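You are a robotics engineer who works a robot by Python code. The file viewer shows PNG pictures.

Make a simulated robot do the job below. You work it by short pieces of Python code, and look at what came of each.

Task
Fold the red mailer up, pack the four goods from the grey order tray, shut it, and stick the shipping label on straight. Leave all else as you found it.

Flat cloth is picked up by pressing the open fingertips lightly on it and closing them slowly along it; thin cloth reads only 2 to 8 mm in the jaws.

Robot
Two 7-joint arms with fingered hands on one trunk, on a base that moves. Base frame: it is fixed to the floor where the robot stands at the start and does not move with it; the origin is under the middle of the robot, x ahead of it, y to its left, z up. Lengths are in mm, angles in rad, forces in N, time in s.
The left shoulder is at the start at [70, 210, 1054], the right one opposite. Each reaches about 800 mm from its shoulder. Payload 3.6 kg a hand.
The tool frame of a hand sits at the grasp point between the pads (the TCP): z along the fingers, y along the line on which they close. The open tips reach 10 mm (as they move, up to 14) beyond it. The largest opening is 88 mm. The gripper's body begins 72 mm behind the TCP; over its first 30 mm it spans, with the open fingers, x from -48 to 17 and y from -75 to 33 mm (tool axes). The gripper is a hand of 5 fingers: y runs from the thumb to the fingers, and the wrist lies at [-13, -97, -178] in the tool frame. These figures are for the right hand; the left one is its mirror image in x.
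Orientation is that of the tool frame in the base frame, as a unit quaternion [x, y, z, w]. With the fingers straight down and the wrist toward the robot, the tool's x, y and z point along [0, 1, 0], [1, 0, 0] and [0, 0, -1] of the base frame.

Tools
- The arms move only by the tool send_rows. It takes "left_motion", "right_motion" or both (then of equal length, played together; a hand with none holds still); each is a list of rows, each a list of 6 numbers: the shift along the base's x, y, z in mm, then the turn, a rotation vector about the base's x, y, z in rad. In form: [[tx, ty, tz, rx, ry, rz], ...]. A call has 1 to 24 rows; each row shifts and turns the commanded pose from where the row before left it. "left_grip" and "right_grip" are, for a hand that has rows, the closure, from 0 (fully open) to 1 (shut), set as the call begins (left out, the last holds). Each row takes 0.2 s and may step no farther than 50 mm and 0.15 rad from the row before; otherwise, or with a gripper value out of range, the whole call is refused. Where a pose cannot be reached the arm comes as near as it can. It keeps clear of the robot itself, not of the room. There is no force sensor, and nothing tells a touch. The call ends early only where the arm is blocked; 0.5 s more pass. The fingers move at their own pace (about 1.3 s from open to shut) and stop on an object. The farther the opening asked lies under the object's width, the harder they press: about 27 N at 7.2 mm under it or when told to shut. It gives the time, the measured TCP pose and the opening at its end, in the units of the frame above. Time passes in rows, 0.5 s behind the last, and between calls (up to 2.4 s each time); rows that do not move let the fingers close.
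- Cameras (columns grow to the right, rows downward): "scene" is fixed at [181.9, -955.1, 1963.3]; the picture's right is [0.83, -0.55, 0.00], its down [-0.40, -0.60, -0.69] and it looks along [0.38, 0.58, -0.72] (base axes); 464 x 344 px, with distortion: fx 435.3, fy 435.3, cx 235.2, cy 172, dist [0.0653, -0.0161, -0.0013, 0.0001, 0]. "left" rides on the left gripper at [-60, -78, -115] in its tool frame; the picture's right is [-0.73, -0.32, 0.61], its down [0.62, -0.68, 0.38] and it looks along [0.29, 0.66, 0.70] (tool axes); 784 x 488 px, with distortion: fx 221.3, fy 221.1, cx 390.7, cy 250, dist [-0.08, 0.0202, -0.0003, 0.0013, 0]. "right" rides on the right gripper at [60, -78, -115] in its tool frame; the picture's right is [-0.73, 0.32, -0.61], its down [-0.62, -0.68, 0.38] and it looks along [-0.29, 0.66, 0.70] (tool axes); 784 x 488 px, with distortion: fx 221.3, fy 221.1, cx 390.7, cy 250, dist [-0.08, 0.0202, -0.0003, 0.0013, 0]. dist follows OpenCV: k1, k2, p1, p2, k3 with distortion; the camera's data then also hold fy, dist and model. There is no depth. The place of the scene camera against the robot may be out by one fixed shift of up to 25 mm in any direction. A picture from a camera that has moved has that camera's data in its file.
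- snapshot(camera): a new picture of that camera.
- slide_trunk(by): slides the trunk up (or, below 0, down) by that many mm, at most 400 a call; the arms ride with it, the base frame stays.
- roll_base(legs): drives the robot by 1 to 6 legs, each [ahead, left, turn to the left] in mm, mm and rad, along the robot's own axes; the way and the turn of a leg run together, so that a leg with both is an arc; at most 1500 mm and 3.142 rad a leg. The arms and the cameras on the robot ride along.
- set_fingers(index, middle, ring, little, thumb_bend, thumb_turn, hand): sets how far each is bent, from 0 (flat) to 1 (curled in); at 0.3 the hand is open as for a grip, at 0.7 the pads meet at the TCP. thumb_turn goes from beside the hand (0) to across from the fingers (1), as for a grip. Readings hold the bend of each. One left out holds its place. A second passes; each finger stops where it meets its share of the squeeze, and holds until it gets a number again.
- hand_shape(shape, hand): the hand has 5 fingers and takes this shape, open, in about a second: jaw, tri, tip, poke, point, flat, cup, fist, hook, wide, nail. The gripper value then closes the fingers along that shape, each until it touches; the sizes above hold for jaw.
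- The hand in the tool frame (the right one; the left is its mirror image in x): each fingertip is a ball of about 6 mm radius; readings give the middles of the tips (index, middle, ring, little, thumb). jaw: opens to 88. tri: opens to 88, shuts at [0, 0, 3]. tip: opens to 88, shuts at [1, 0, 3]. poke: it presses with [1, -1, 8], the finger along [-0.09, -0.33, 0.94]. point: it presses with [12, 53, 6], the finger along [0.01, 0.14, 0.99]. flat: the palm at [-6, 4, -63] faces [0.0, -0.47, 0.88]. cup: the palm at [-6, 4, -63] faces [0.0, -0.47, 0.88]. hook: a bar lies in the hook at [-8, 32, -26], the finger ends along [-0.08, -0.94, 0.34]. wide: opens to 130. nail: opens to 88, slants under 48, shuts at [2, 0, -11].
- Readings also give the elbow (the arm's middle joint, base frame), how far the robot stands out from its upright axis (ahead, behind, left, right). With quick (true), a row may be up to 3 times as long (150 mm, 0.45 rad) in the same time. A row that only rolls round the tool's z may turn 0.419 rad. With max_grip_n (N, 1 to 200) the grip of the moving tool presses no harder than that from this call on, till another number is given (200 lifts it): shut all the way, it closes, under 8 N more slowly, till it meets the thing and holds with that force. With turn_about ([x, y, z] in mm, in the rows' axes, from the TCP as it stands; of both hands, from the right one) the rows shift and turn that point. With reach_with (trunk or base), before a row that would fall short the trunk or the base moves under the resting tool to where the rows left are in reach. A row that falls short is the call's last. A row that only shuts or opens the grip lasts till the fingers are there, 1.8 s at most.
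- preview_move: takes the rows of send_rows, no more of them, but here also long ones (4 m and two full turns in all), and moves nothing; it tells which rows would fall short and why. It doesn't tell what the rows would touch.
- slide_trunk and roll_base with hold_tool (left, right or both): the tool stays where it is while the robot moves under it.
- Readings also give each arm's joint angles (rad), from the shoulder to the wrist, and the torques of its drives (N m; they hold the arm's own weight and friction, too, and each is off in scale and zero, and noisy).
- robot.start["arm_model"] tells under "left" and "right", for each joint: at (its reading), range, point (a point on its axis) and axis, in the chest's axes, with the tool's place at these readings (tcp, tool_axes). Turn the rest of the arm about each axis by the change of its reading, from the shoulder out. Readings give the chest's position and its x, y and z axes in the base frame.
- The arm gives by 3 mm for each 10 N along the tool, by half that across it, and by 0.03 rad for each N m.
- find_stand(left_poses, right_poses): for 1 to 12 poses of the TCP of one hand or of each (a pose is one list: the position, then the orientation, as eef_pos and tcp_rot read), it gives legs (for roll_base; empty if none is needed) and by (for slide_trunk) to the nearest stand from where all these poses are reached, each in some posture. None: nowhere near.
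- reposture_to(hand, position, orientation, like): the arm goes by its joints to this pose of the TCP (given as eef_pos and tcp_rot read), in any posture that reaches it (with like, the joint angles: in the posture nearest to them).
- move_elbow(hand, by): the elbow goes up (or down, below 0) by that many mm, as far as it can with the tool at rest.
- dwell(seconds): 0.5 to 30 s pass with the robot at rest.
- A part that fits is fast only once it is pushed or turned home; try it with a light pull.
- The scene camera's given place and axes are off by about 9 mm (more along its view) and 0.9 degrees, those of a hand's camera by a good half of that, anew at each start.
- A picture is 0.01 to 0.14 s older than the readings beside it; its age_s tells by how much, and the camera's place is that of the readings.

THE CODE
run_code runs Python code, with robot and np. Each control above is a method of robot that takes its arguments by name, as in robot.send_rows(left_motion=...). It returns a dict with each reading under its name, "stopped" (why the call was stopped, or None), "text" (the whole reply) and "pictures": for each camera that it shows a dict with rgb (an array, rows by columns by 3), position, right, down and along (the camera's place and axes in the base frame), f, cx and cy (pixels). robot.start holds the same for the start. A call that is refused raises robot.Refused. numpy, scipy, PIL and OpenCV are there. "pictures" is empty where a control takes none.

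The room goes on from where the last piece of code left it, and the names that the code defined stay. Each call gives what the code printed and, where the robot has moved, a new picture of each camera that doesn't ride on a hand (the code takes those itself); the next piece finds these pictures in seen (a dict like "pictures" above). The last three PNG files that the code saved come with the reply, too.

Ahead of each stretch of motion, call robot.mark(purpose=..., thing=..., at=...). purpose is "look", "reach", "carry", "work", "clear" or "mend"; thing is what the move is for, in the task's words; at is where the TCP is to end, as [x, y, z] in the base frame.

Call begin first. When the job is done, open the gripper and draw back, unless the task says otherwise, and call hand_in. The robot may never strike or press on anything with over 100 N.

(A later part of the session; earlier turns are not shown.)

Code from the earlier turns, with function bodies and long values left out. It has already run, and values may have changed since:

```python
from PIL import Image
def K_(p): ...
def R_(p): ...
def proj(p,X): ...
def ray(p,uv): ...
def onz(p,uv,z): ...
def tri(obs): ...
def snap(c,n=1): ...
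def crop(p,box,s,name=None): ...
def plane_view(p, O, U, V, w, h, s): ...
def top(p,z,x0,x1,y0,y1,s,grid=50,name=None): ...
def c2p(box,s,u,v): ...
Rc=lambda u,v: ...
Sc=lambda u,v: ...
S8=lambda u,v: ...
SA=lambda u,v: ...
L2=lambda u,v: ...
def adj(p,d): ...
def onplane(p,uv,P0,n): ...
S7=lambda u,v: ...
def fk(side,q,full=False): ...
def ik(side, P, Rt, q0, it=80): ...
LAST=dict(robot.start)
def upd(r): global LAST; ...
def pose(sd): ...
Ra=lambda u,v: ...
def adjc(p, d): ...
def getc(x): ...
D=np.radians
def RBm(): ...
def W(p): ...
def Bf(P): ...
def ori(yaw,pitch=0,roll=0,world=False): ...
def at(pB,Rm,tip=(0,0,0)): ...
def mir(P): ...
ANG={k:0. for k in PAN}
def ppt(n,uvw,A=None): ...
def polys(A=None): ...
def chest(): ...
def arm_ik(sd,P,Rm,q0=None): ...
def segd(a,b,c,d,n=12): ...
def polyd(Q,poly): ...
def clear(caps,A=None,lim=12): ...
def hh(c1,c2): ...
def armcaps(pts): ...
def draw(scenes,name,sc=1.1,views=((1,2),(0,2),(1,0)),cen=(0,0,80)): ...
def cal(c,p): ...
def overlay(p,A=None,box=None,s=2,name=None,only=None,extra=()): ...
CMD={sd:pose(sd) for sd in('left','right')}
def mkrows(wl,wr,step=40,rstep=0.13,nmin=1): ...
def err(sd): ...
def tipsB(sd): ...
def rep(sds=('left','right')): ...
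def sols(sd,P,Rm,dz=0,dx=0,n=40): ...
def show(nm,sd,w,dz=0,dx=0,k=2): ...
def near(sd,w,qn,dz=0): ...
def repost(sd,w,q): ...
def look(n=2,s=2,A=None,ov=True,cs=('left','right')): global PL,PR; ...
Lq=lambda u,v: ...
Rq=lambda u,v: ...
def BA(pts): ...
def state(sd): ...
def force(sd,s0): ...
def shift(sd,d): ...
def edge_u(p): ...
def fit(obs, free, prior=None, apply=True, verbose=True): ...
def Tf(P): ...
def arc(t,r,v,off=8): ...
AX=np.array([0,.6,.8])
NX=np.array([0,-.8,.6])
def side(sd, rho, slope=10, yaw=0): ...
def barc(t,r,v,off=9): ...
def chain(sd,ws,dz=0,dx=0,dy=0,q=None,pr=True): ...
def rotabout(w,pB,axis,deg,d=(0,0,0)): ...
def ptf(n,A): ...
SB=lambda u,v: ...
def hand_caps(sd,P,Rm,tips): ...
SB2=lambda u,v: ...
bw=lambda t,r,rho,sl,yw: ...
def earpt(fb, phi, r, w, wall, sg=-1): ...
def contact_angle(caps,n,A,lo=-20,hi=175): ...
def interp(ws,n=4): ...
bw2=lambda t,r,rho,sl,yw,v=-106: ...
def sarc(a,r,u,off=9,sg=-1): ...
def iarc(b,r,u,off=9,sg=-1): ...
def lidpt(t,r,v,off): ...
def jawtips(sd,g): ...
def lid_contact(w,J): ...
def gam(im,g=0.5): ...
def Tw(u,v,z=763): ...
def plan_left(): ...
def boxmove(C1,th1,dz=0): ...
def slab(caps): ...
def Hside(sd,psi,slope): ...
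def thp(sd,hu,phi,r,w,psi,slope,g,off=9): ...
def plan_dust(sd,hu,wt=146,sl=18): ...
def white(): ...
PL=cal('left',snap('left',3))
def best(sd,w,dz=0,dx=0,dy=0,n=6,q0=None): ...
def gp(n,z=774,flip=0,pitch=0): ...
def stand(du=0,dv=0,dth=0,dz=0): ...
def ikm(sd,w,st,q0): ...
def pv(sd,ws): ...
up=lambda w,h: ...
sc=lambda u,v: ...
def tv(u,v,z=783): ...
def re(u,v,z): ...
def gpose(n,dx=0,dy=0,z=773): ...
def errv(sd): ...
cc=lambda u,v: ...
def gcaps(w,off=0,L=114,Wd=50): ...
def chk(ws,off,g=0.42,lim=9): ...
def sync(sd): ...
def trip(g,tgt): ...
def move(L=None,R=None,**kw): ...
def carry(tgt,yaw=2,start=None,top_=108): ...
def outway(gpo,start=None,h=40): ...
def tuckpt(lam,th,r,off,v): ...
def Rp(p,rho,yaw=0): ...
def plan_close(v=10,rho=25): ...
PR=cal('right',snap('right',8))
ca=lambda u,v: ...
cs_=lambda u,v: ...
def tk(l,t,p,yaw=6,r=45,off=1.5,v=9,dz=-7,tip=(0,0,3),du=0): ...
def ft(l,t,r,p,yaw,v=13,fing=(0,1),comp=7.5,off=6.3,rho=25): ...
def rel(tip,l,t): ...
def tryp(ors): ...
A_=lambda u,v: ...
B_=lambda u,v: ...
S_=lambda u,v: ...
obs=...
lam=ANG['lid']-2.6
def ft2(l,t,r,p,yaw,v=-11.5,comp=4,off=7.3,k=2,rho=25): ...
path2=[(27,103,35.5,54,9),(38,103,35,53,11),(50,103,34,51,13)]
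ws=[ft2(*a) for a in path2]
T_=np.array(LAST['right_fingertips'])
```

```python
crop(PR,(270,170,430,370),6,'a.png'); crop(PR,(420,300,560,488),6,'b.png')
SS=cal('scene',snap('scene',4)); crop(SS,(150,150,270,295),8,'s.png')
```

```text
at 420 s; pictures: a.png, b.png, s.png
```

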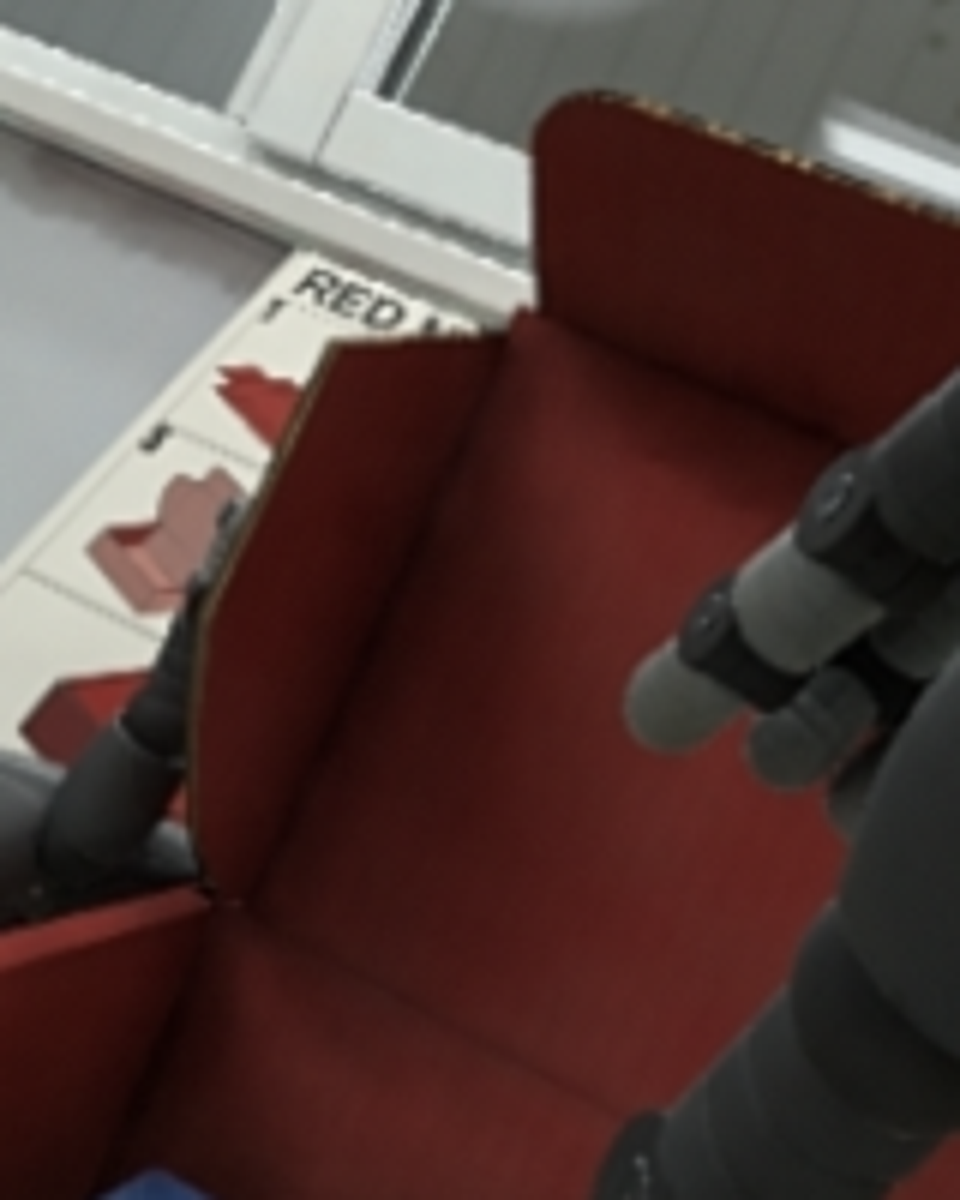

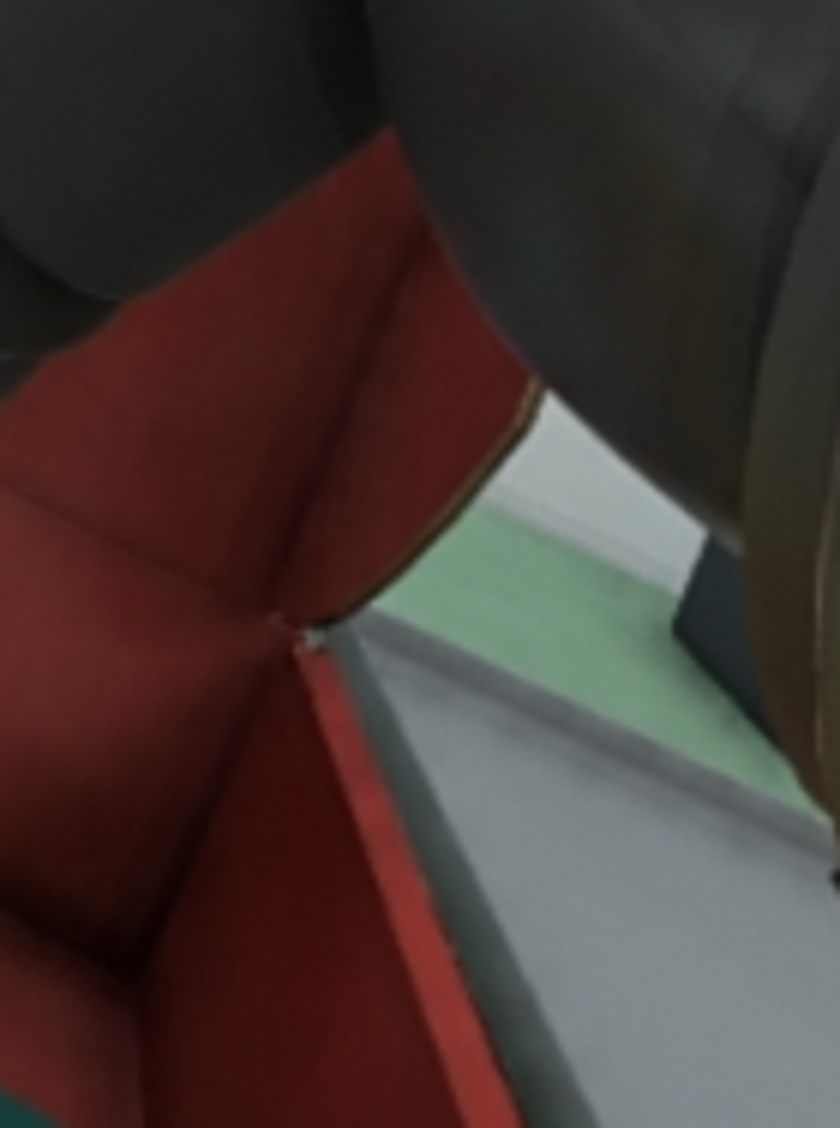

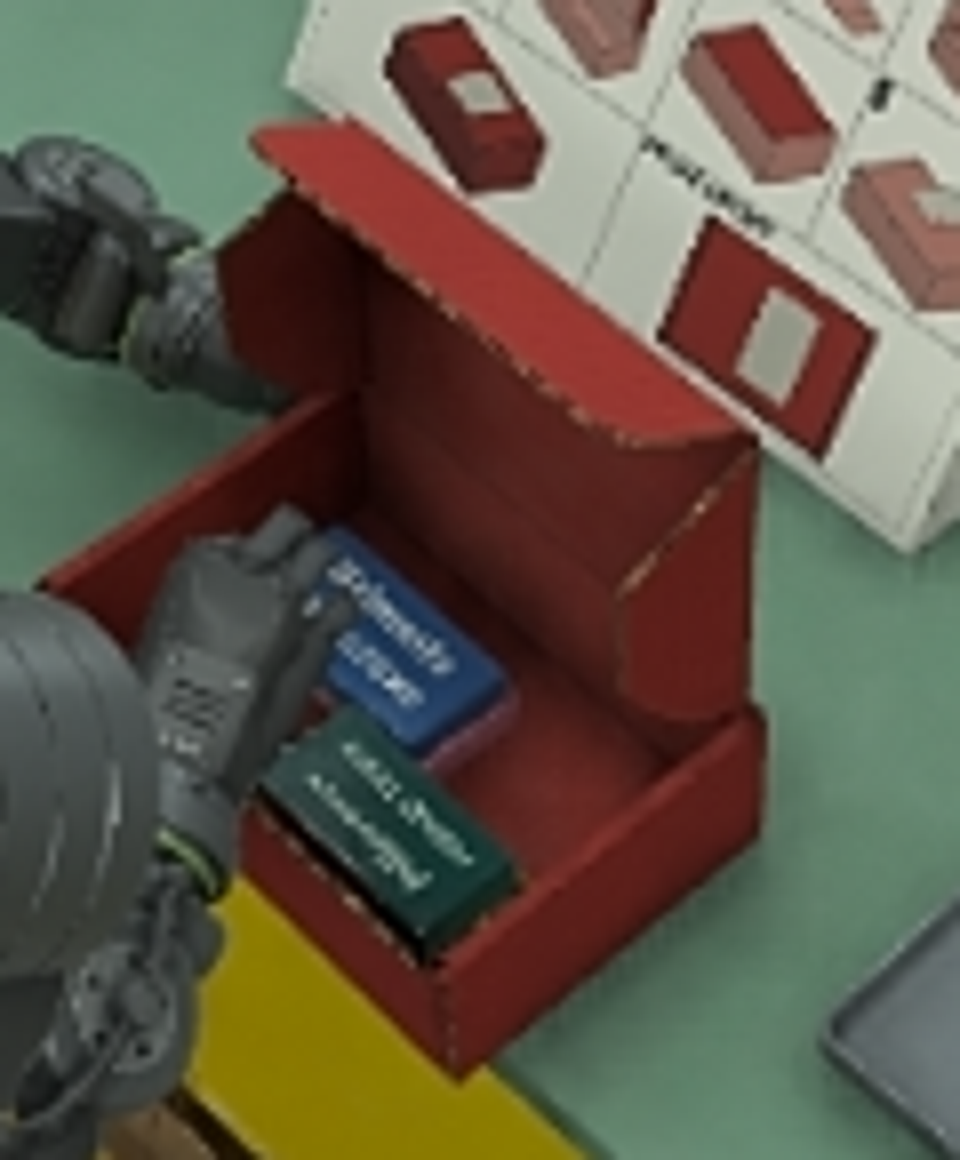

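```python
A_=lambda u,v:c2p((270,170,430,370),6,u,v); S_=lambda u,v:c2p((150,150,270,295),8,u,v)
ANG['lid']=0; ANG['tuck']=50; ANG['duL']=85
obs=[(PR,A_(520,312),'lid',(321,114)),(PR,A_(332,345),'duL',(288,183)),(PR,A_(600,92),'tuck',(391,96)),(SS,S_(757,437),'lid',(321,-114)),(SS,S_(620,597),'duR',(288,-183)),(SS,S_(620,440),'tuck',(391,-96)),(SS,S_(217,252),'duL',(288,183))]
fit(obs,['lid','tuck','duL','duR'],apply=True)
overlay(PR,box=(270,170,430,370),s=6,name='a.png'); overlay(SS,box=(150,150,270,295),s=8,name='s.png'); overlay(PL,s=2,name='l.png')
cp=hand_caps('left',*pose('left'),LAST['left_fingertips'])
for l in (0,10,17,25,40): print(l,clear(cp,dict(ANG,lid=l+2.6),lim=10))
print([(n,Bf(a).round(),Bf(b).round(),r) for n,a,b,r in cp if n.startswith('t') and n not in('t0','t1','t2','t3')])
```

```text
{'lid': 2.1, 'tuck': 58.9, 'duL': 86.4, 'duR': 86.1} res [2.3 0.4 1.4 1.  0.1 3.9 1. ]
0 {('palm', 'back'): -5, ('f0', 'back'): 4, ('t0', 'back'): 0, ('f1', 'back'): 5, ('t1', 'back'): 0, ('f2', 'back'): 2, ('t2', 'back'): 2, ('f3', 'back'): 2, ('palm', 'lid'): 4, ('f0', 'lid'): 8, ('palm', 'eBL'): -2, ('f0', 'eBL'): 7, ('f1', 'eBL'): 7, ('f2', 'eBL'): 4, ('f3', 'eBL'): 5, ('palm', 'outL'): -1, ('f0', 'outL'): 10, ('f1', 'outL'): 10, ('f2', 'outL'): 6, ('f3', 'outL'): 4, ('palm', 'spL'): 7, ('palm', 'inL'): 7, ('palm', 'duL'): 5, ('f0', 'duL'): 10}
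10 {('palm', 'back'): -5, ('f0', 'back'): 4, ('t0', 'back'): 0, ('f1', 'back'): 5, ('t1', 'back'): 0, ('f2', 'back'): 2, ('t2', 'back'): 2, ('f3', 'back'): 2, ('palm', 'lid'): 4, ('f0', 'lid'): 8, ('palm', 'eBL'): -2, ('f0', 'eBL'): 7, ('f1', 'eBL'): 7, ('f2', 'eBL'): 4, ('f3', 'eBL'): 5, ('palm', 'outL'): -1, ('f0', 'outL'): 10, ('f1', 'outL'): 10, ('f2', 'outL'): 6, ('f3', 'outL'): 4, ('palm', 'spL'): 7, ('palm', 'inL'): 7, ('palm', 'duL'): 5, ('f0', 'duL'): 10}
17 {('palm', 'back'): -5, ('f0', 'back'): 4, ('t0', 'back'): 0, ('f1', 'back'): 5, ('t1', 'back'): 0, ('f2', 'back'): 2, ('t2', 'back'): 2, ('f3', 'back'): 2, ('palm', 'lid'): 4, ('f0', 'lid'): 8, ('palm', 'eBL'): -2, ('f0', 'eBL'): 7, ('f1', 'eBL'): 7, ('f2', 'eBL'): 4, ('f3', 'eBL'): 5, ('palm', 'outL'): -1, ('f0', 'outL'): 10, ('f1', 'outL'): 10, ('f2', 'outL'): 6, ('f3', 'outL'): 4, ('palm', 'spL'): 7, ('palm', 'inL'): 7, ('palm', 'duL'): 5, ('f0', 'duL'): 10}
25 {('palm', 'back'): -5, ('f0', 'back'): 4, ('t0', 'back'): 0, ('f1', 'back'): 5, ('t1', 'back'): 0, ('f2', 'back'): 2, ('t2', 'back'): 2, ('f3', 'back'): 2, ('palm', 'lid'): 4, ('f0', 'lid'): 8, ('palm', 'eBL'): -2, ('f0', 'eBL'): 7, ('f1', 'eBL'): 7, ('f2', 'eBL'): 4, ('f3', 'eBL'): 5, ('palm', 'outL'): -1, ('f0', 'outL'): 10, ('f1', 'outL'): 10, ('f2', 'outL'): 6, ('f3', 'outL'): 4, ('palm', 'spL'): 7, ('palm', 'inL'): 7, ('palm', 'duL'): 6}
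40 {('palm', 'back'): -5, ('f0', 'back'): 4, ('t0', 'back'): 0, ('f1', 'back'): 5, ('t1', 'back'): 0, ('f2', 'back'): 2, ('t2', 'back'): 2, ('f3', 'back'): 2, ('palm', 'lid'): 4, ('f0', 'lid'): 8, ('palm', 'eBL'): -2, ('f0', 'eBL'): 7, ('f1', 'eBL'): 7, ('f2', 'eBL'): 4, ('f3', 'eBL'): 5, ('palm', 'outL'): -1, ('f0', 'outL'): 10, ('f1', 'outL'): 10, ('f2', 'outL'): 6, ('f3', 'outL'): 4, ('palm', 'spL'): 7, ('palm', 'inL'): 7, ('palm', 'duL'): 6}
[('thb', array([ 68., 151.,  81.]), array([ 66., 148., 105.]), 14), ('th', array([ 68., 151.,  81.]), array([ 63., 145., 130.]), 8), ('t4', array([ 63., 145., 130.]), array([ 60., 141., 162.]), 6.5)]
at 420 s; pictures: a.png, s.png, l.png
```

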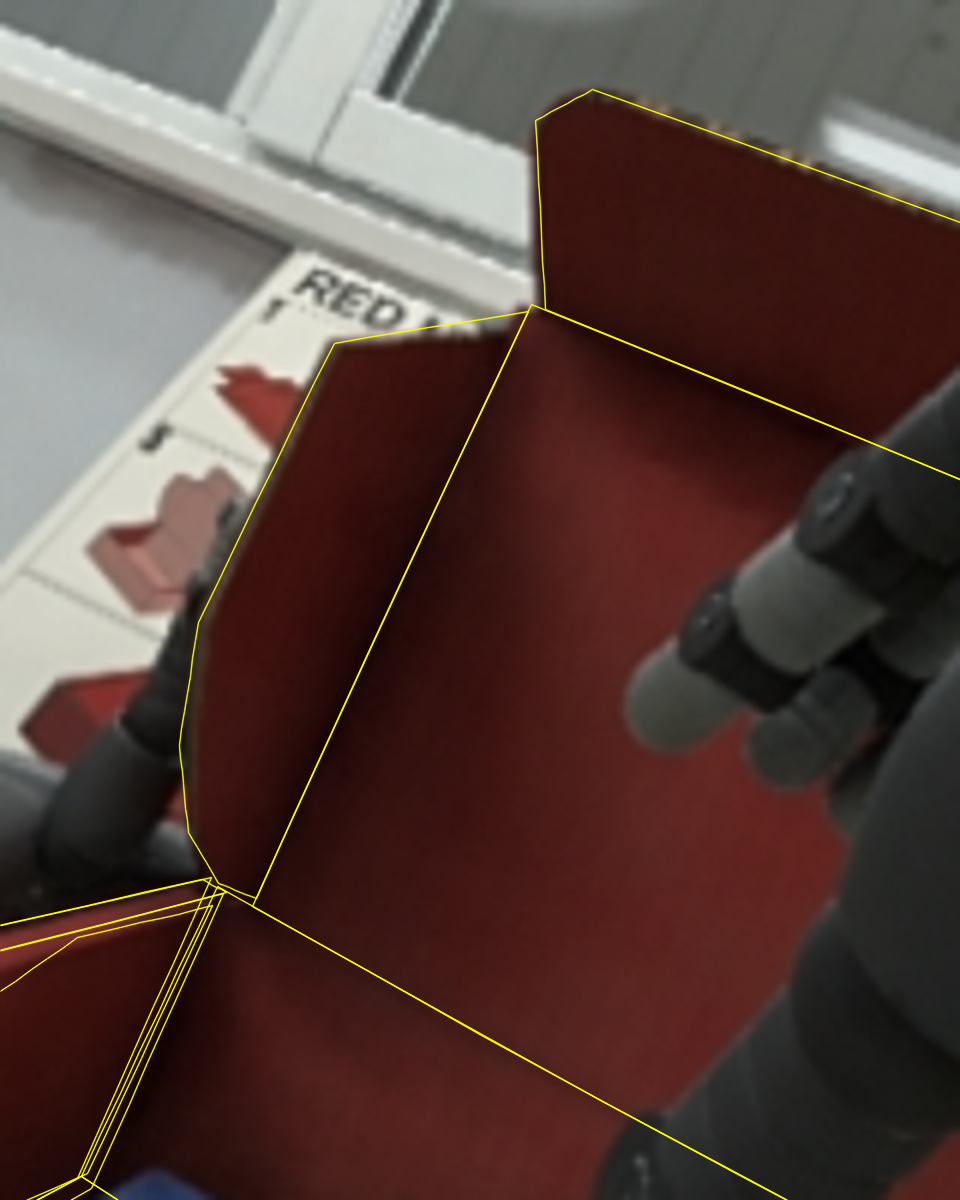

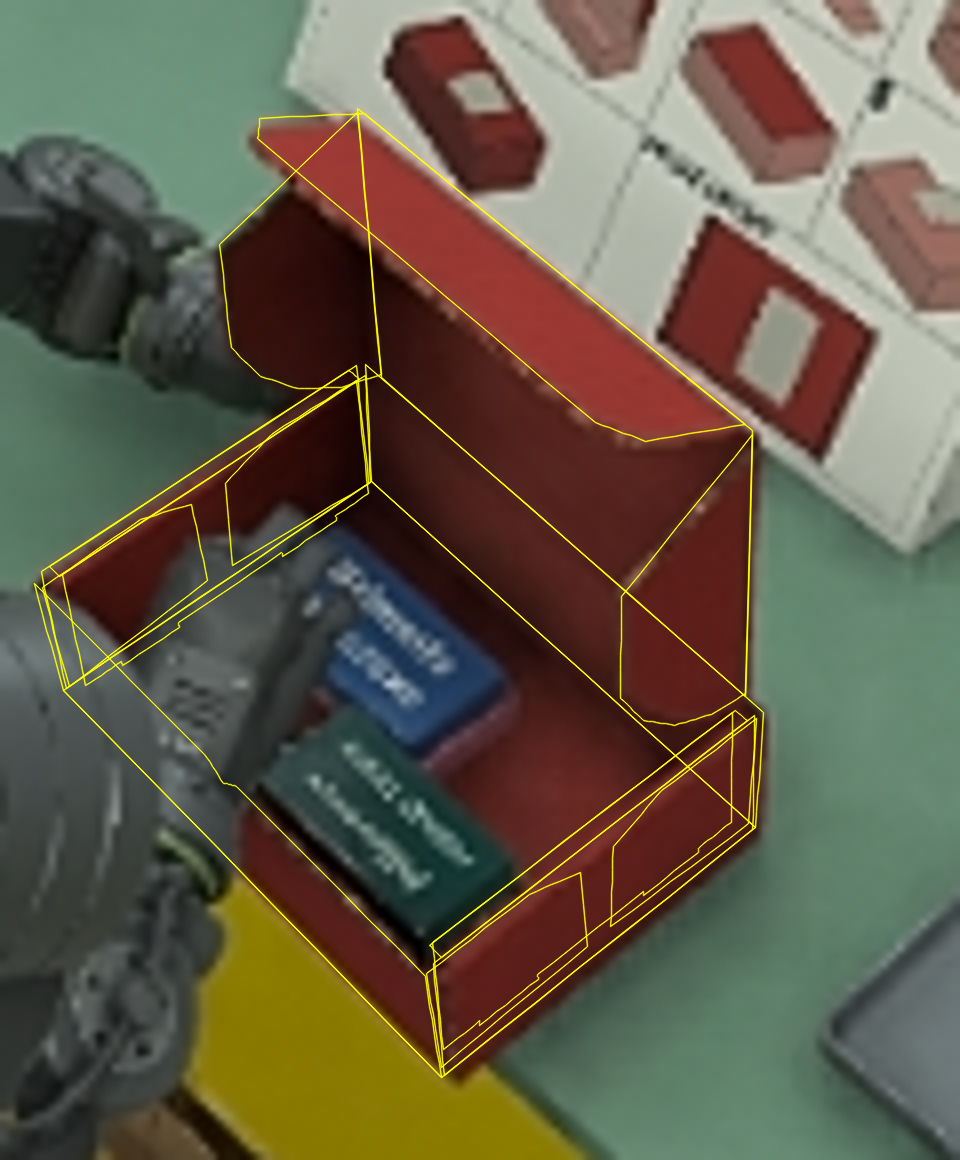

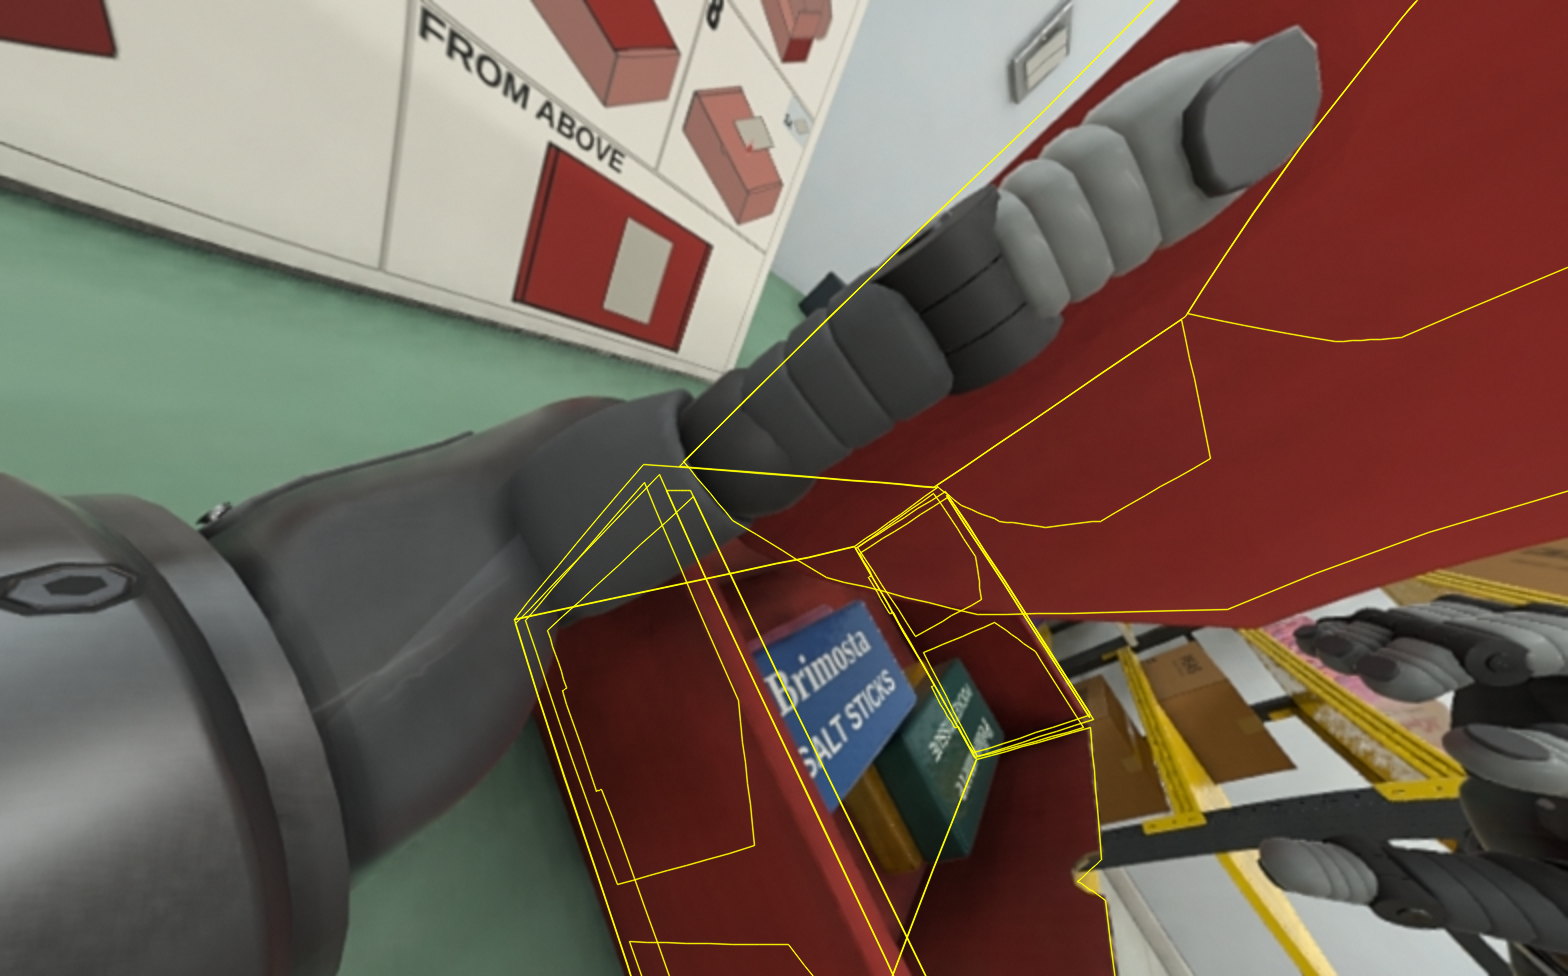

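```python
ims=[overlay(PR,dict(ANG,duR=d),box=(450,340,530,430),s=8,only=['duR','inR','spR','lid']) for d in (86,90)]+[np.array(crop(PR,(450,340,530,430),8))]
Image.fromarray(np.hstack(ims)).save('a.png')
print(LAST['right_fingertips'],LAST['right_bend'])
P,Rm=pose('left'); print((RBm().T@Rm).round(2), AX,NX)
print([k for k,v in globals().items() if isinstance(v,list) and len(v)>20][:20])
```

```text
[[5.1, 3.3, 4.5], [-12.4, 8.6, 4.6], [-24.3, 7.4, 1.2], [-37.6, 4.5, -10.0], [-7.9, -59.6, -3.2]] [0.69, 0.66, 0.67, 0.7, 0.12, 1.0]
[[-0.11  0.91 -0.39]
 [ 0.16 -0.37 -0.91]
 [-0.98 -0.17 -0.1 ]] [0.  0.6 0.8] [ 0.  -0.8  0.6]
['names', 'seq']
at 420 s; pictures: a.png
```

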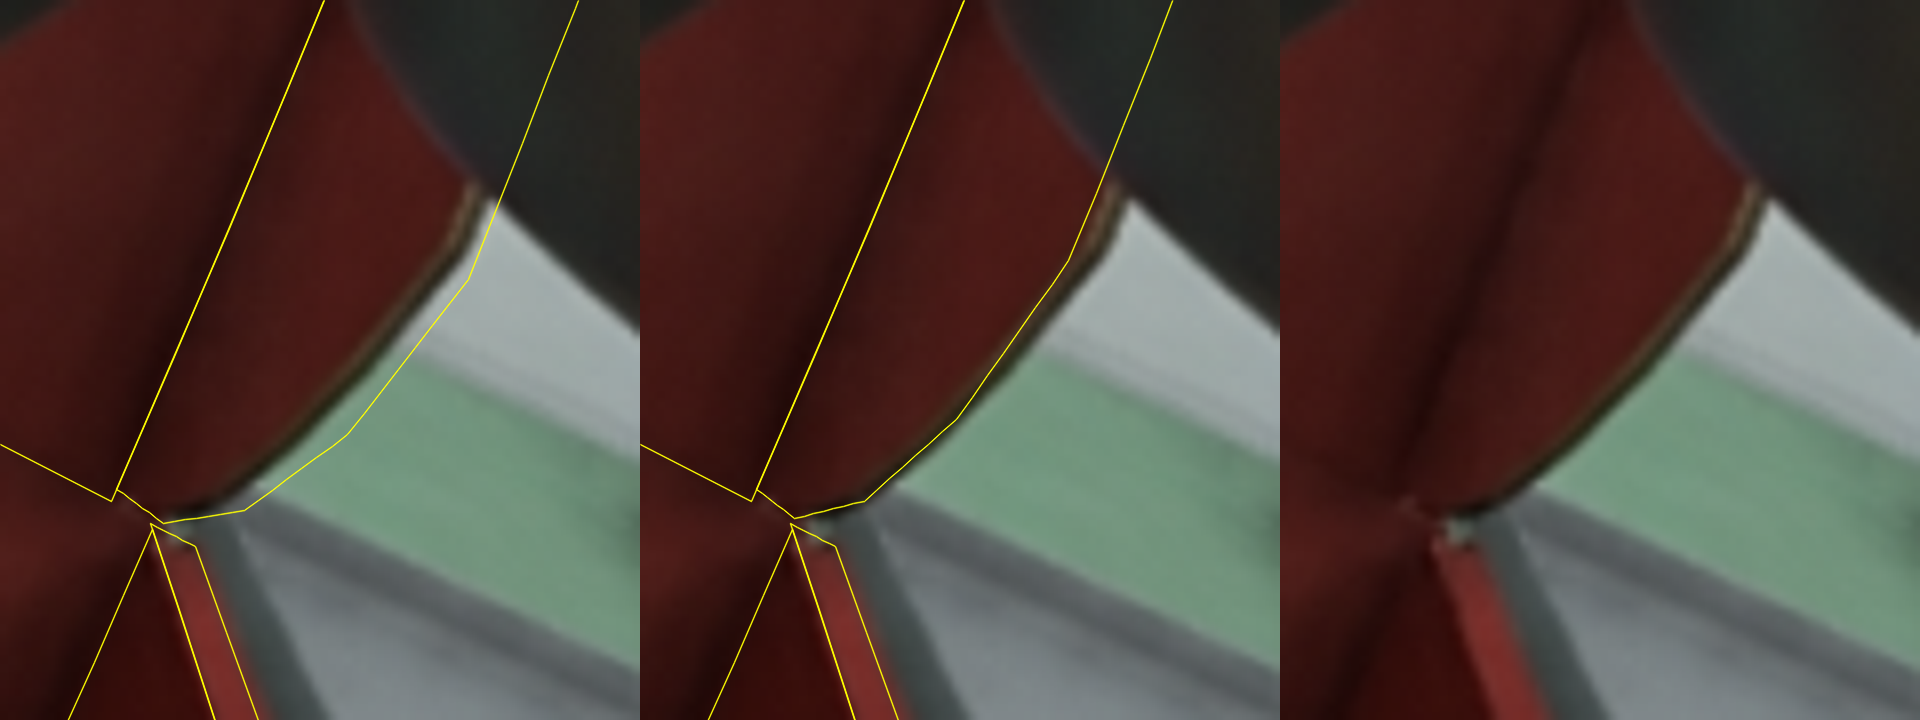

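```python
ANG['duR']=89.5
sR2=state('right'); errR0=RBm().T@errv('right'); print(errR0)
TJ=np.array(jawtips('right',0.25)); print(TJ.round(1))
def ft3(l,t,r,p,yaw,v=5,comp=4,off=7.3,T=None,rho=25):
    T=TJ if T is None else np.array(T)
    Rm=Rp(p,rho,yaw); a=D(l+t); n=np.array([np.cos(a),0,np.sin(a)])
    d=[(RBm().T@Rm@(T[i]-T[2]))@n for i in range(4)]
    return at(tuckpt(l,t,r,off-comp-min(d),v),Rm,T[2])
ap=[at((-25,2,250),Rp(55,25,9),TJ[2]),at((10,5,300),Rp(56,25,7),TJ[2]),at((55,5,287),Rp(57,25,6),TJ[2])]
pa=[(0,59,40,57,6,0),(2,75,40,58,6,1.5),(6,90,39,58,7,3),(11,101,38,57,8,4),(22,102,37,55,10,4),(38,103,36,53,13,4),(50,103,35,51,15,4),(62,103,34,50,17,4),(70,102,33,50,18,4)]
ws=[ft3(l,t,r,p,y,comp=c) for l,t,r,p,y,c in pa]
for (l,t,r,p,y,c),w in zip(pa,ws):
    print(l,t,Bf(w[0]).round(0),[rel(Bf(w[0]+w[1]@q),l,t).round(0).tolist() for q in TJ[:4]],Bf(w[0]+w[1]@TJ[4]).round(), clear(hand_caps('right',*w,TJ),dict(ANG,lid=l+2.6,tuck=t),lim=6))
for w in interp([CMD['right']]+ap,3) if False else ap: print(clear(hand_caps('right',*w,TJ),ANG,lim=25))
print(pv('right',ap+ws)[:300]); chain('right',ap+ws,pr=True);
```

```text
[-1.427 -1.582 -0.383]
[[  5.   38.2   3.8]
 [ -9.   39.    4.5]
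 [-23.   39.    1.5]
 [-36.   38.  -13. ]
 [  0.  -39.2   3. ]]
0 59 [ 25.  22. 239.] [[52.0, 7.0, 30.0], [44.0, 8.0, 19.0], [40.0, 9.0, 5.0], [46.0, 9.0, -14.0]] [  6.  21. 205.] {('t0', 'tuck'): 1, ('t1', 'tuck'): 2, ('f2', 'tuck'): 6, ('t2', 'tuck'): 3, ('f3', 'tuck'): 2, ('t3', 'tuck'): 3}
2 75 [ 12.  22. 225.] [[52.0, 8.0, 30.0], [44.0, 7.0, 19.0], [40.0, 6.0, 5.0], [46.0, 8.0, -14.0]] [ -7.  21. 190.] {('t0', 'tuck'): 2, ('t1', 'tuck'): 0, ('t2', 'tuck'): 0, ('t3', 'tuck'): 2}
6 90 [ -1.  21. 210.] [[50.0, 10.0, 30.0], [43.0, 6.0, 19.0], [39.0, 4.0, 5.0], [43.0, 8.0, -14.0]] [-20.  20. 175.] {('t0', 'tuck'): 4, ('t1', 'tuck'): 0, ('t2', 'tuck'): -2, ('t3', 'tuck'): 2}
11 101 [-13.  21. 197.] [[48.0, 12.0, 30.0], [42.0, 7.0, 18.0], [38.0, 3.0, 5.0], [41.0, 8.0, -14.0]] [-32.  19. 162.] {('t1', 'tuck'): 1, ('t2', 'tuck'): -3, ('t3', 'tuck'): 2}
22 102 [-40.  19. 182.] [[45.0, 15.0, 29.0], [40.0, 8.0, 18.0], [37.0, 3.0, 5.0], [38.0, 8.0, -14.0]] [-60.  17. 148.] {('t1', 'tuck'): 2, ('t2', 'tuck'): -3, ('t3', 'tuck'): 2}
38 103 [-73.  17. 153.] [[41.0, 17.0, 29.0], [38.0, 9.0, 18.0], [36.0, 3.0, 5.0], [35.0, 8.0, -14.0]] [-95.  14. 120.] {('t1', 'tuck'): 3, ('t2', 'tuck'): -3, ('t3', 'tuck'): 2}
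50 103 [-92.  16. 127.] [[37.0, 19.0, 28.0], [36.0, 10.0, 18.0], [35.0, 3.0, 5.0], [32.0, 7.0, -14.0]] [-115.   11.   95.] {('t1', 'tuck'): 4, ('t2', 'tuck'): -3, ('t3', 'tuck'): 1}
62 103 [-105.   15.   97.] [[32.0, 20.0, 28.0], [34.0, 10.0, 18.0], [34.0, 3.0, 5.0], [30.0, 5.0, -14.0]] [-128.    9.   65.] {('t1', 'tuck'): 4, ('t2', 'tuck'): -3, ('t3', 'tuck'): -1}
70 102 [-110.   14.   77.] [[30.0, 20.0, 28.0], [32.0, 10.0, 18.0], [33.0, 3.0, 5.0], [29.0, 5.0, -14.0]] [-133.    8.   45.] {('t1', 'tuck'): 4, ('t2', 'tuck'): -3, ('t3', 'tuck'): -1}
{}
{}
{('palm', 'tuck'): 24, ('t0', 'tuck'): 17, ('t1', 'tuck'): 18, ('t2', 'tuck'): 19, ('f3', 'tuck'): 23, ('t3', 'tuck'): 19}
every row is in reach
right fingertips at the last pose, as now bent (base frame): [[420.0, -170.0, 841.0], [435.0, -180.0, 841.0], [442.0, -190.0, 839.0], [445.0, -208.0, 839.0], [391.0, -202.0, 794.0]]
[-0.75 -0.   -0.46  2.24 -1.03  0.13  0.97] err 0.1 0.0 mg 0.27 elb [ -430. -1048.] 1032.0 wr [-162. -936.] 997.0
[-0.49  0.18 -0.64  2.34 -1.01 -0.26  1.05] err 0.0 0.0 mg 0.17 elb [ -363. -1098.] 994.0 wr [-130. -928.] 1044.0
[-0.36  0.14 -0.59  2.21 -0.97 -0.24  1.08] err 0.1 0.0 mg 0.3 elb [ -325. -1088.] 979.0 wr [ -86. -926.] 1027.0
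[-0.41  0.07 -0.52  2.14 -1.04 -0.11  1.12] err 0.0 0.0 mg 0.37 elb [ -339. -1067.] 982.0 wr [ -84. -926.] 1006.0
[-0.52 -0.07 -0.42  2.11 -1.13  0.09  1.11] err 0.1 0.0 mg 0.33 elb [ -371. -1028.] 997.0 wr [ -97. -925.] 988.0
[-0.59 -0.13 -0.36  2.08 -1.13  0.22  1.06] err 0.0 0.0 mg 0.27 elb [ -387. -1011.] 1007.0 wr [-108. -928.] 973.0
[-0.62 -0.14 -0.34  2.06 -1.11  0.27  1.05] err 0.0 0.0 mg 0.27 elb [ -396. -1010.] 1013.0 wr [-118. -932.] 963.0
[-0.7  -0.11 -0.34  2.07 -1.1   0.31  1.04] err 0.0 0.0 mg 0.29 elb [ -415. -1016.] 1024.0 wr [-141. -938.] 955.0
[-0.77 -0.11 -0.3   2.02 -1.06  0.42  0.99] err 0.0 0.0 mg 0.29 elb [ -432. -1018.] 1036.0 wr [-168. -947.] 932.0
[-0.79 -0.11 -0.27  1.96 -1.04  0.48  0.97] err 0.0 0.0 mg 0.3 elb [ -437. -1022.] 1040.0 wr [-182. -953.] 913.0
[-0.77 -0.11 -0.23  1.86 -1.    0.57  0.93] err 0.0 0.0 mg 0.29 elb [ -433. -1022.] 1037.0 wr [-190. -959.] 886.0
[-0.75 -0.12 -0.2   1.78 -0.98  0.63  0.89] err 0.0 0.0 mg 0.28 elb [ -427. -1019.] 1032.0 wr [-193. -962.] 865.0
at 420 s; pictures: scene
```

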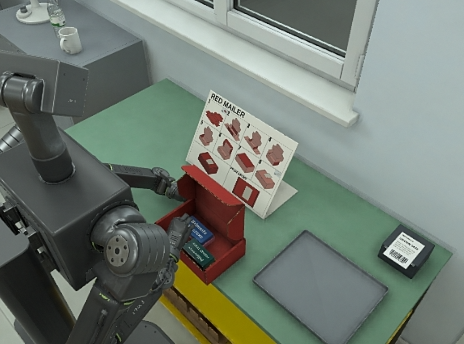

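```python
robot.mark(purpose='mend',thing='tuck flap of the red mailer, which slipped from the fingers',at=ws[0][0].round().tolist())
move(R=ap+[ws[0]],rg=0.25,step=25)
s_free=state('right'); e_free=RBm().T@errv('right'); print(tipsB('right'),LAST['right_bend'])
robot.mark(purpose='work',thing='tuck flap of the red mailer',at=ws[3][0].round().tolist())
move(R=ws[1:4],step=8)
print(force('right',s_free)); print(tipsB('right'), LAST['right_bend'])
ANG['lid']=11+2.6; ANG['tuck']=101
look(2,2)
```

```text
right B [ 24.6  23.2 239.1] err [-0.4  1.3 -0. ] [-0.3 -0.2 -0.1] open 67.2 q [-0.419, 0.056, -0.513, 2.143, -1.019, -0.099, 1.079]
[[ 46.1  31.7 271.6]
 [ 52.7  18.3 268.7]
 [ 56.3   5.6 267.8]
 [ 53.2 -11.2 270.4]
 [  6.1  22.  204.1]] [0.4, 0.4, 0.4, 0.42, 0.39, 0.99]
right B [-14.3  20.5 199.6] err [-1.1 -0.2  3. ] [-0.2 -0.3 -0.1] open 67.5 q [-0.599, -0.051, -0.403, 2.072, -0.815, 0.188, 0.782]
(array([5.5, 0.7, 3.4]), array([-38.2,  -2. , -39.3]))
[[  6.8  29.7 232.2]
 [ 13.6  18.  228. ]
 [ 17.9   3.9 228.3]
 [ 15.4 -13.  230.9]
 [-32.6  18.8 164.6]] [0.4, 0.4, 0.39, 0.4, 0.39, 0.99]
at 425 s; pictures: scene, l.png, r.png
```

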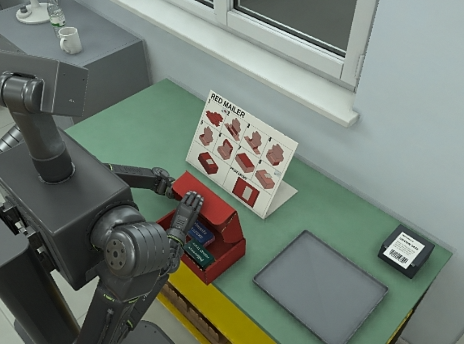

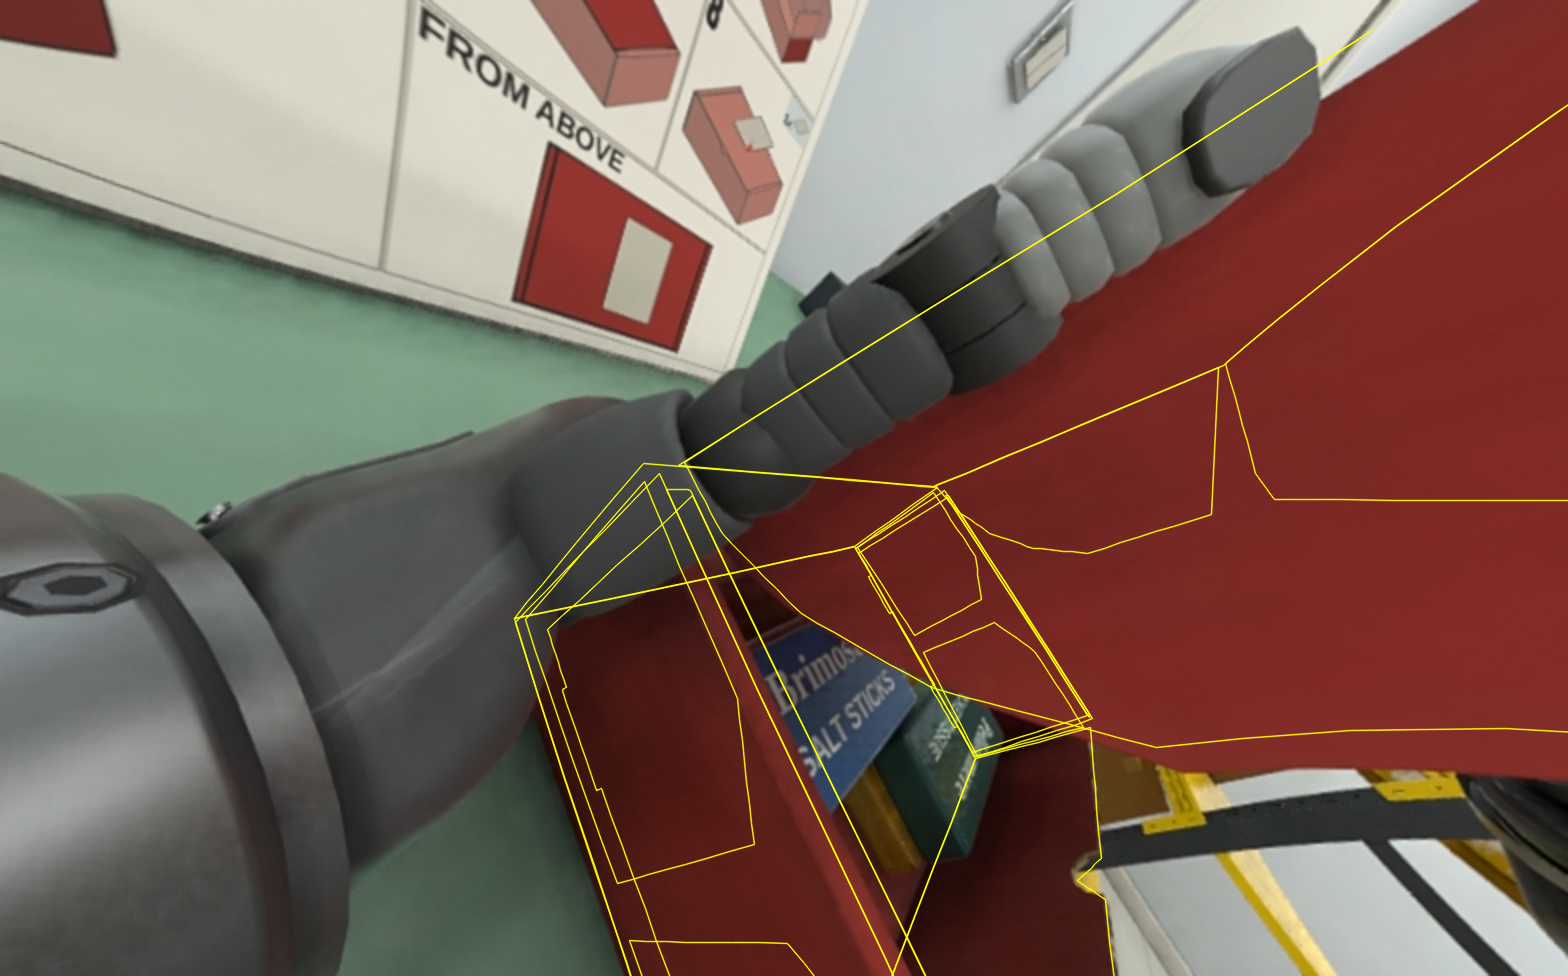

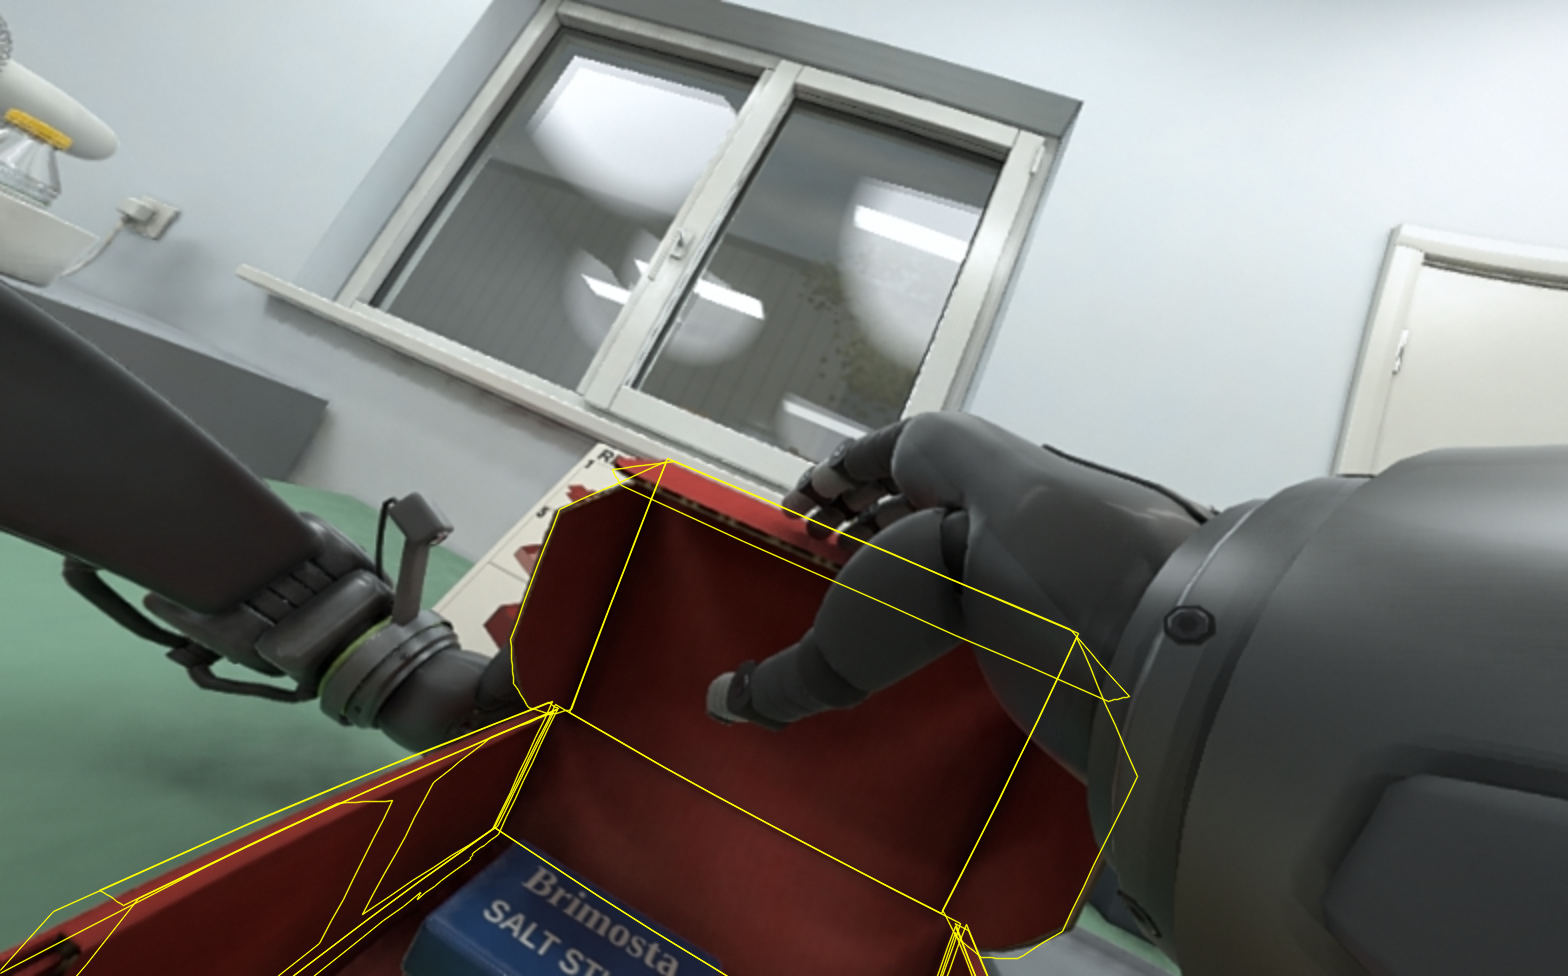

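```python
PR0=PR
robot.mark(purpose='work',thing='left dust flap of the red mailer',at=pose('left')[0].round().tolist())
r=upd(robot.set_fingers(hand='left',thumb_bend=0.0,thumb_turn=0.36)); rep()
print(tipsB('left')[4],LAST['left_bend'],LAST['left_fingertips'][4])
look(2,2)
```

```text
left B [55.6 71.5 59.5] err [-0.  -0.6 -0.2] [0.4 0.2 0.1] open 107.2 q [0.428, 0.435, -0.864, 0.883, 2.426, -1.051, -0.487]
right B [-14.5  20.6 199.5] err [-1.3 -0.2  2.9] [-0.3 -0.3 -0.1] open 67.5 q [-0.6, -0.051, -0.403, 2.072, -0.815, 0.188, 0.782]
[ 16.5 111.5 132.6] [0.38, 0.38, 0.36, 0.33, 0.0, 0.51] [-61.0, -62.6, -28.7]
at 427 s; pictures: scene, l.png, r.png
```

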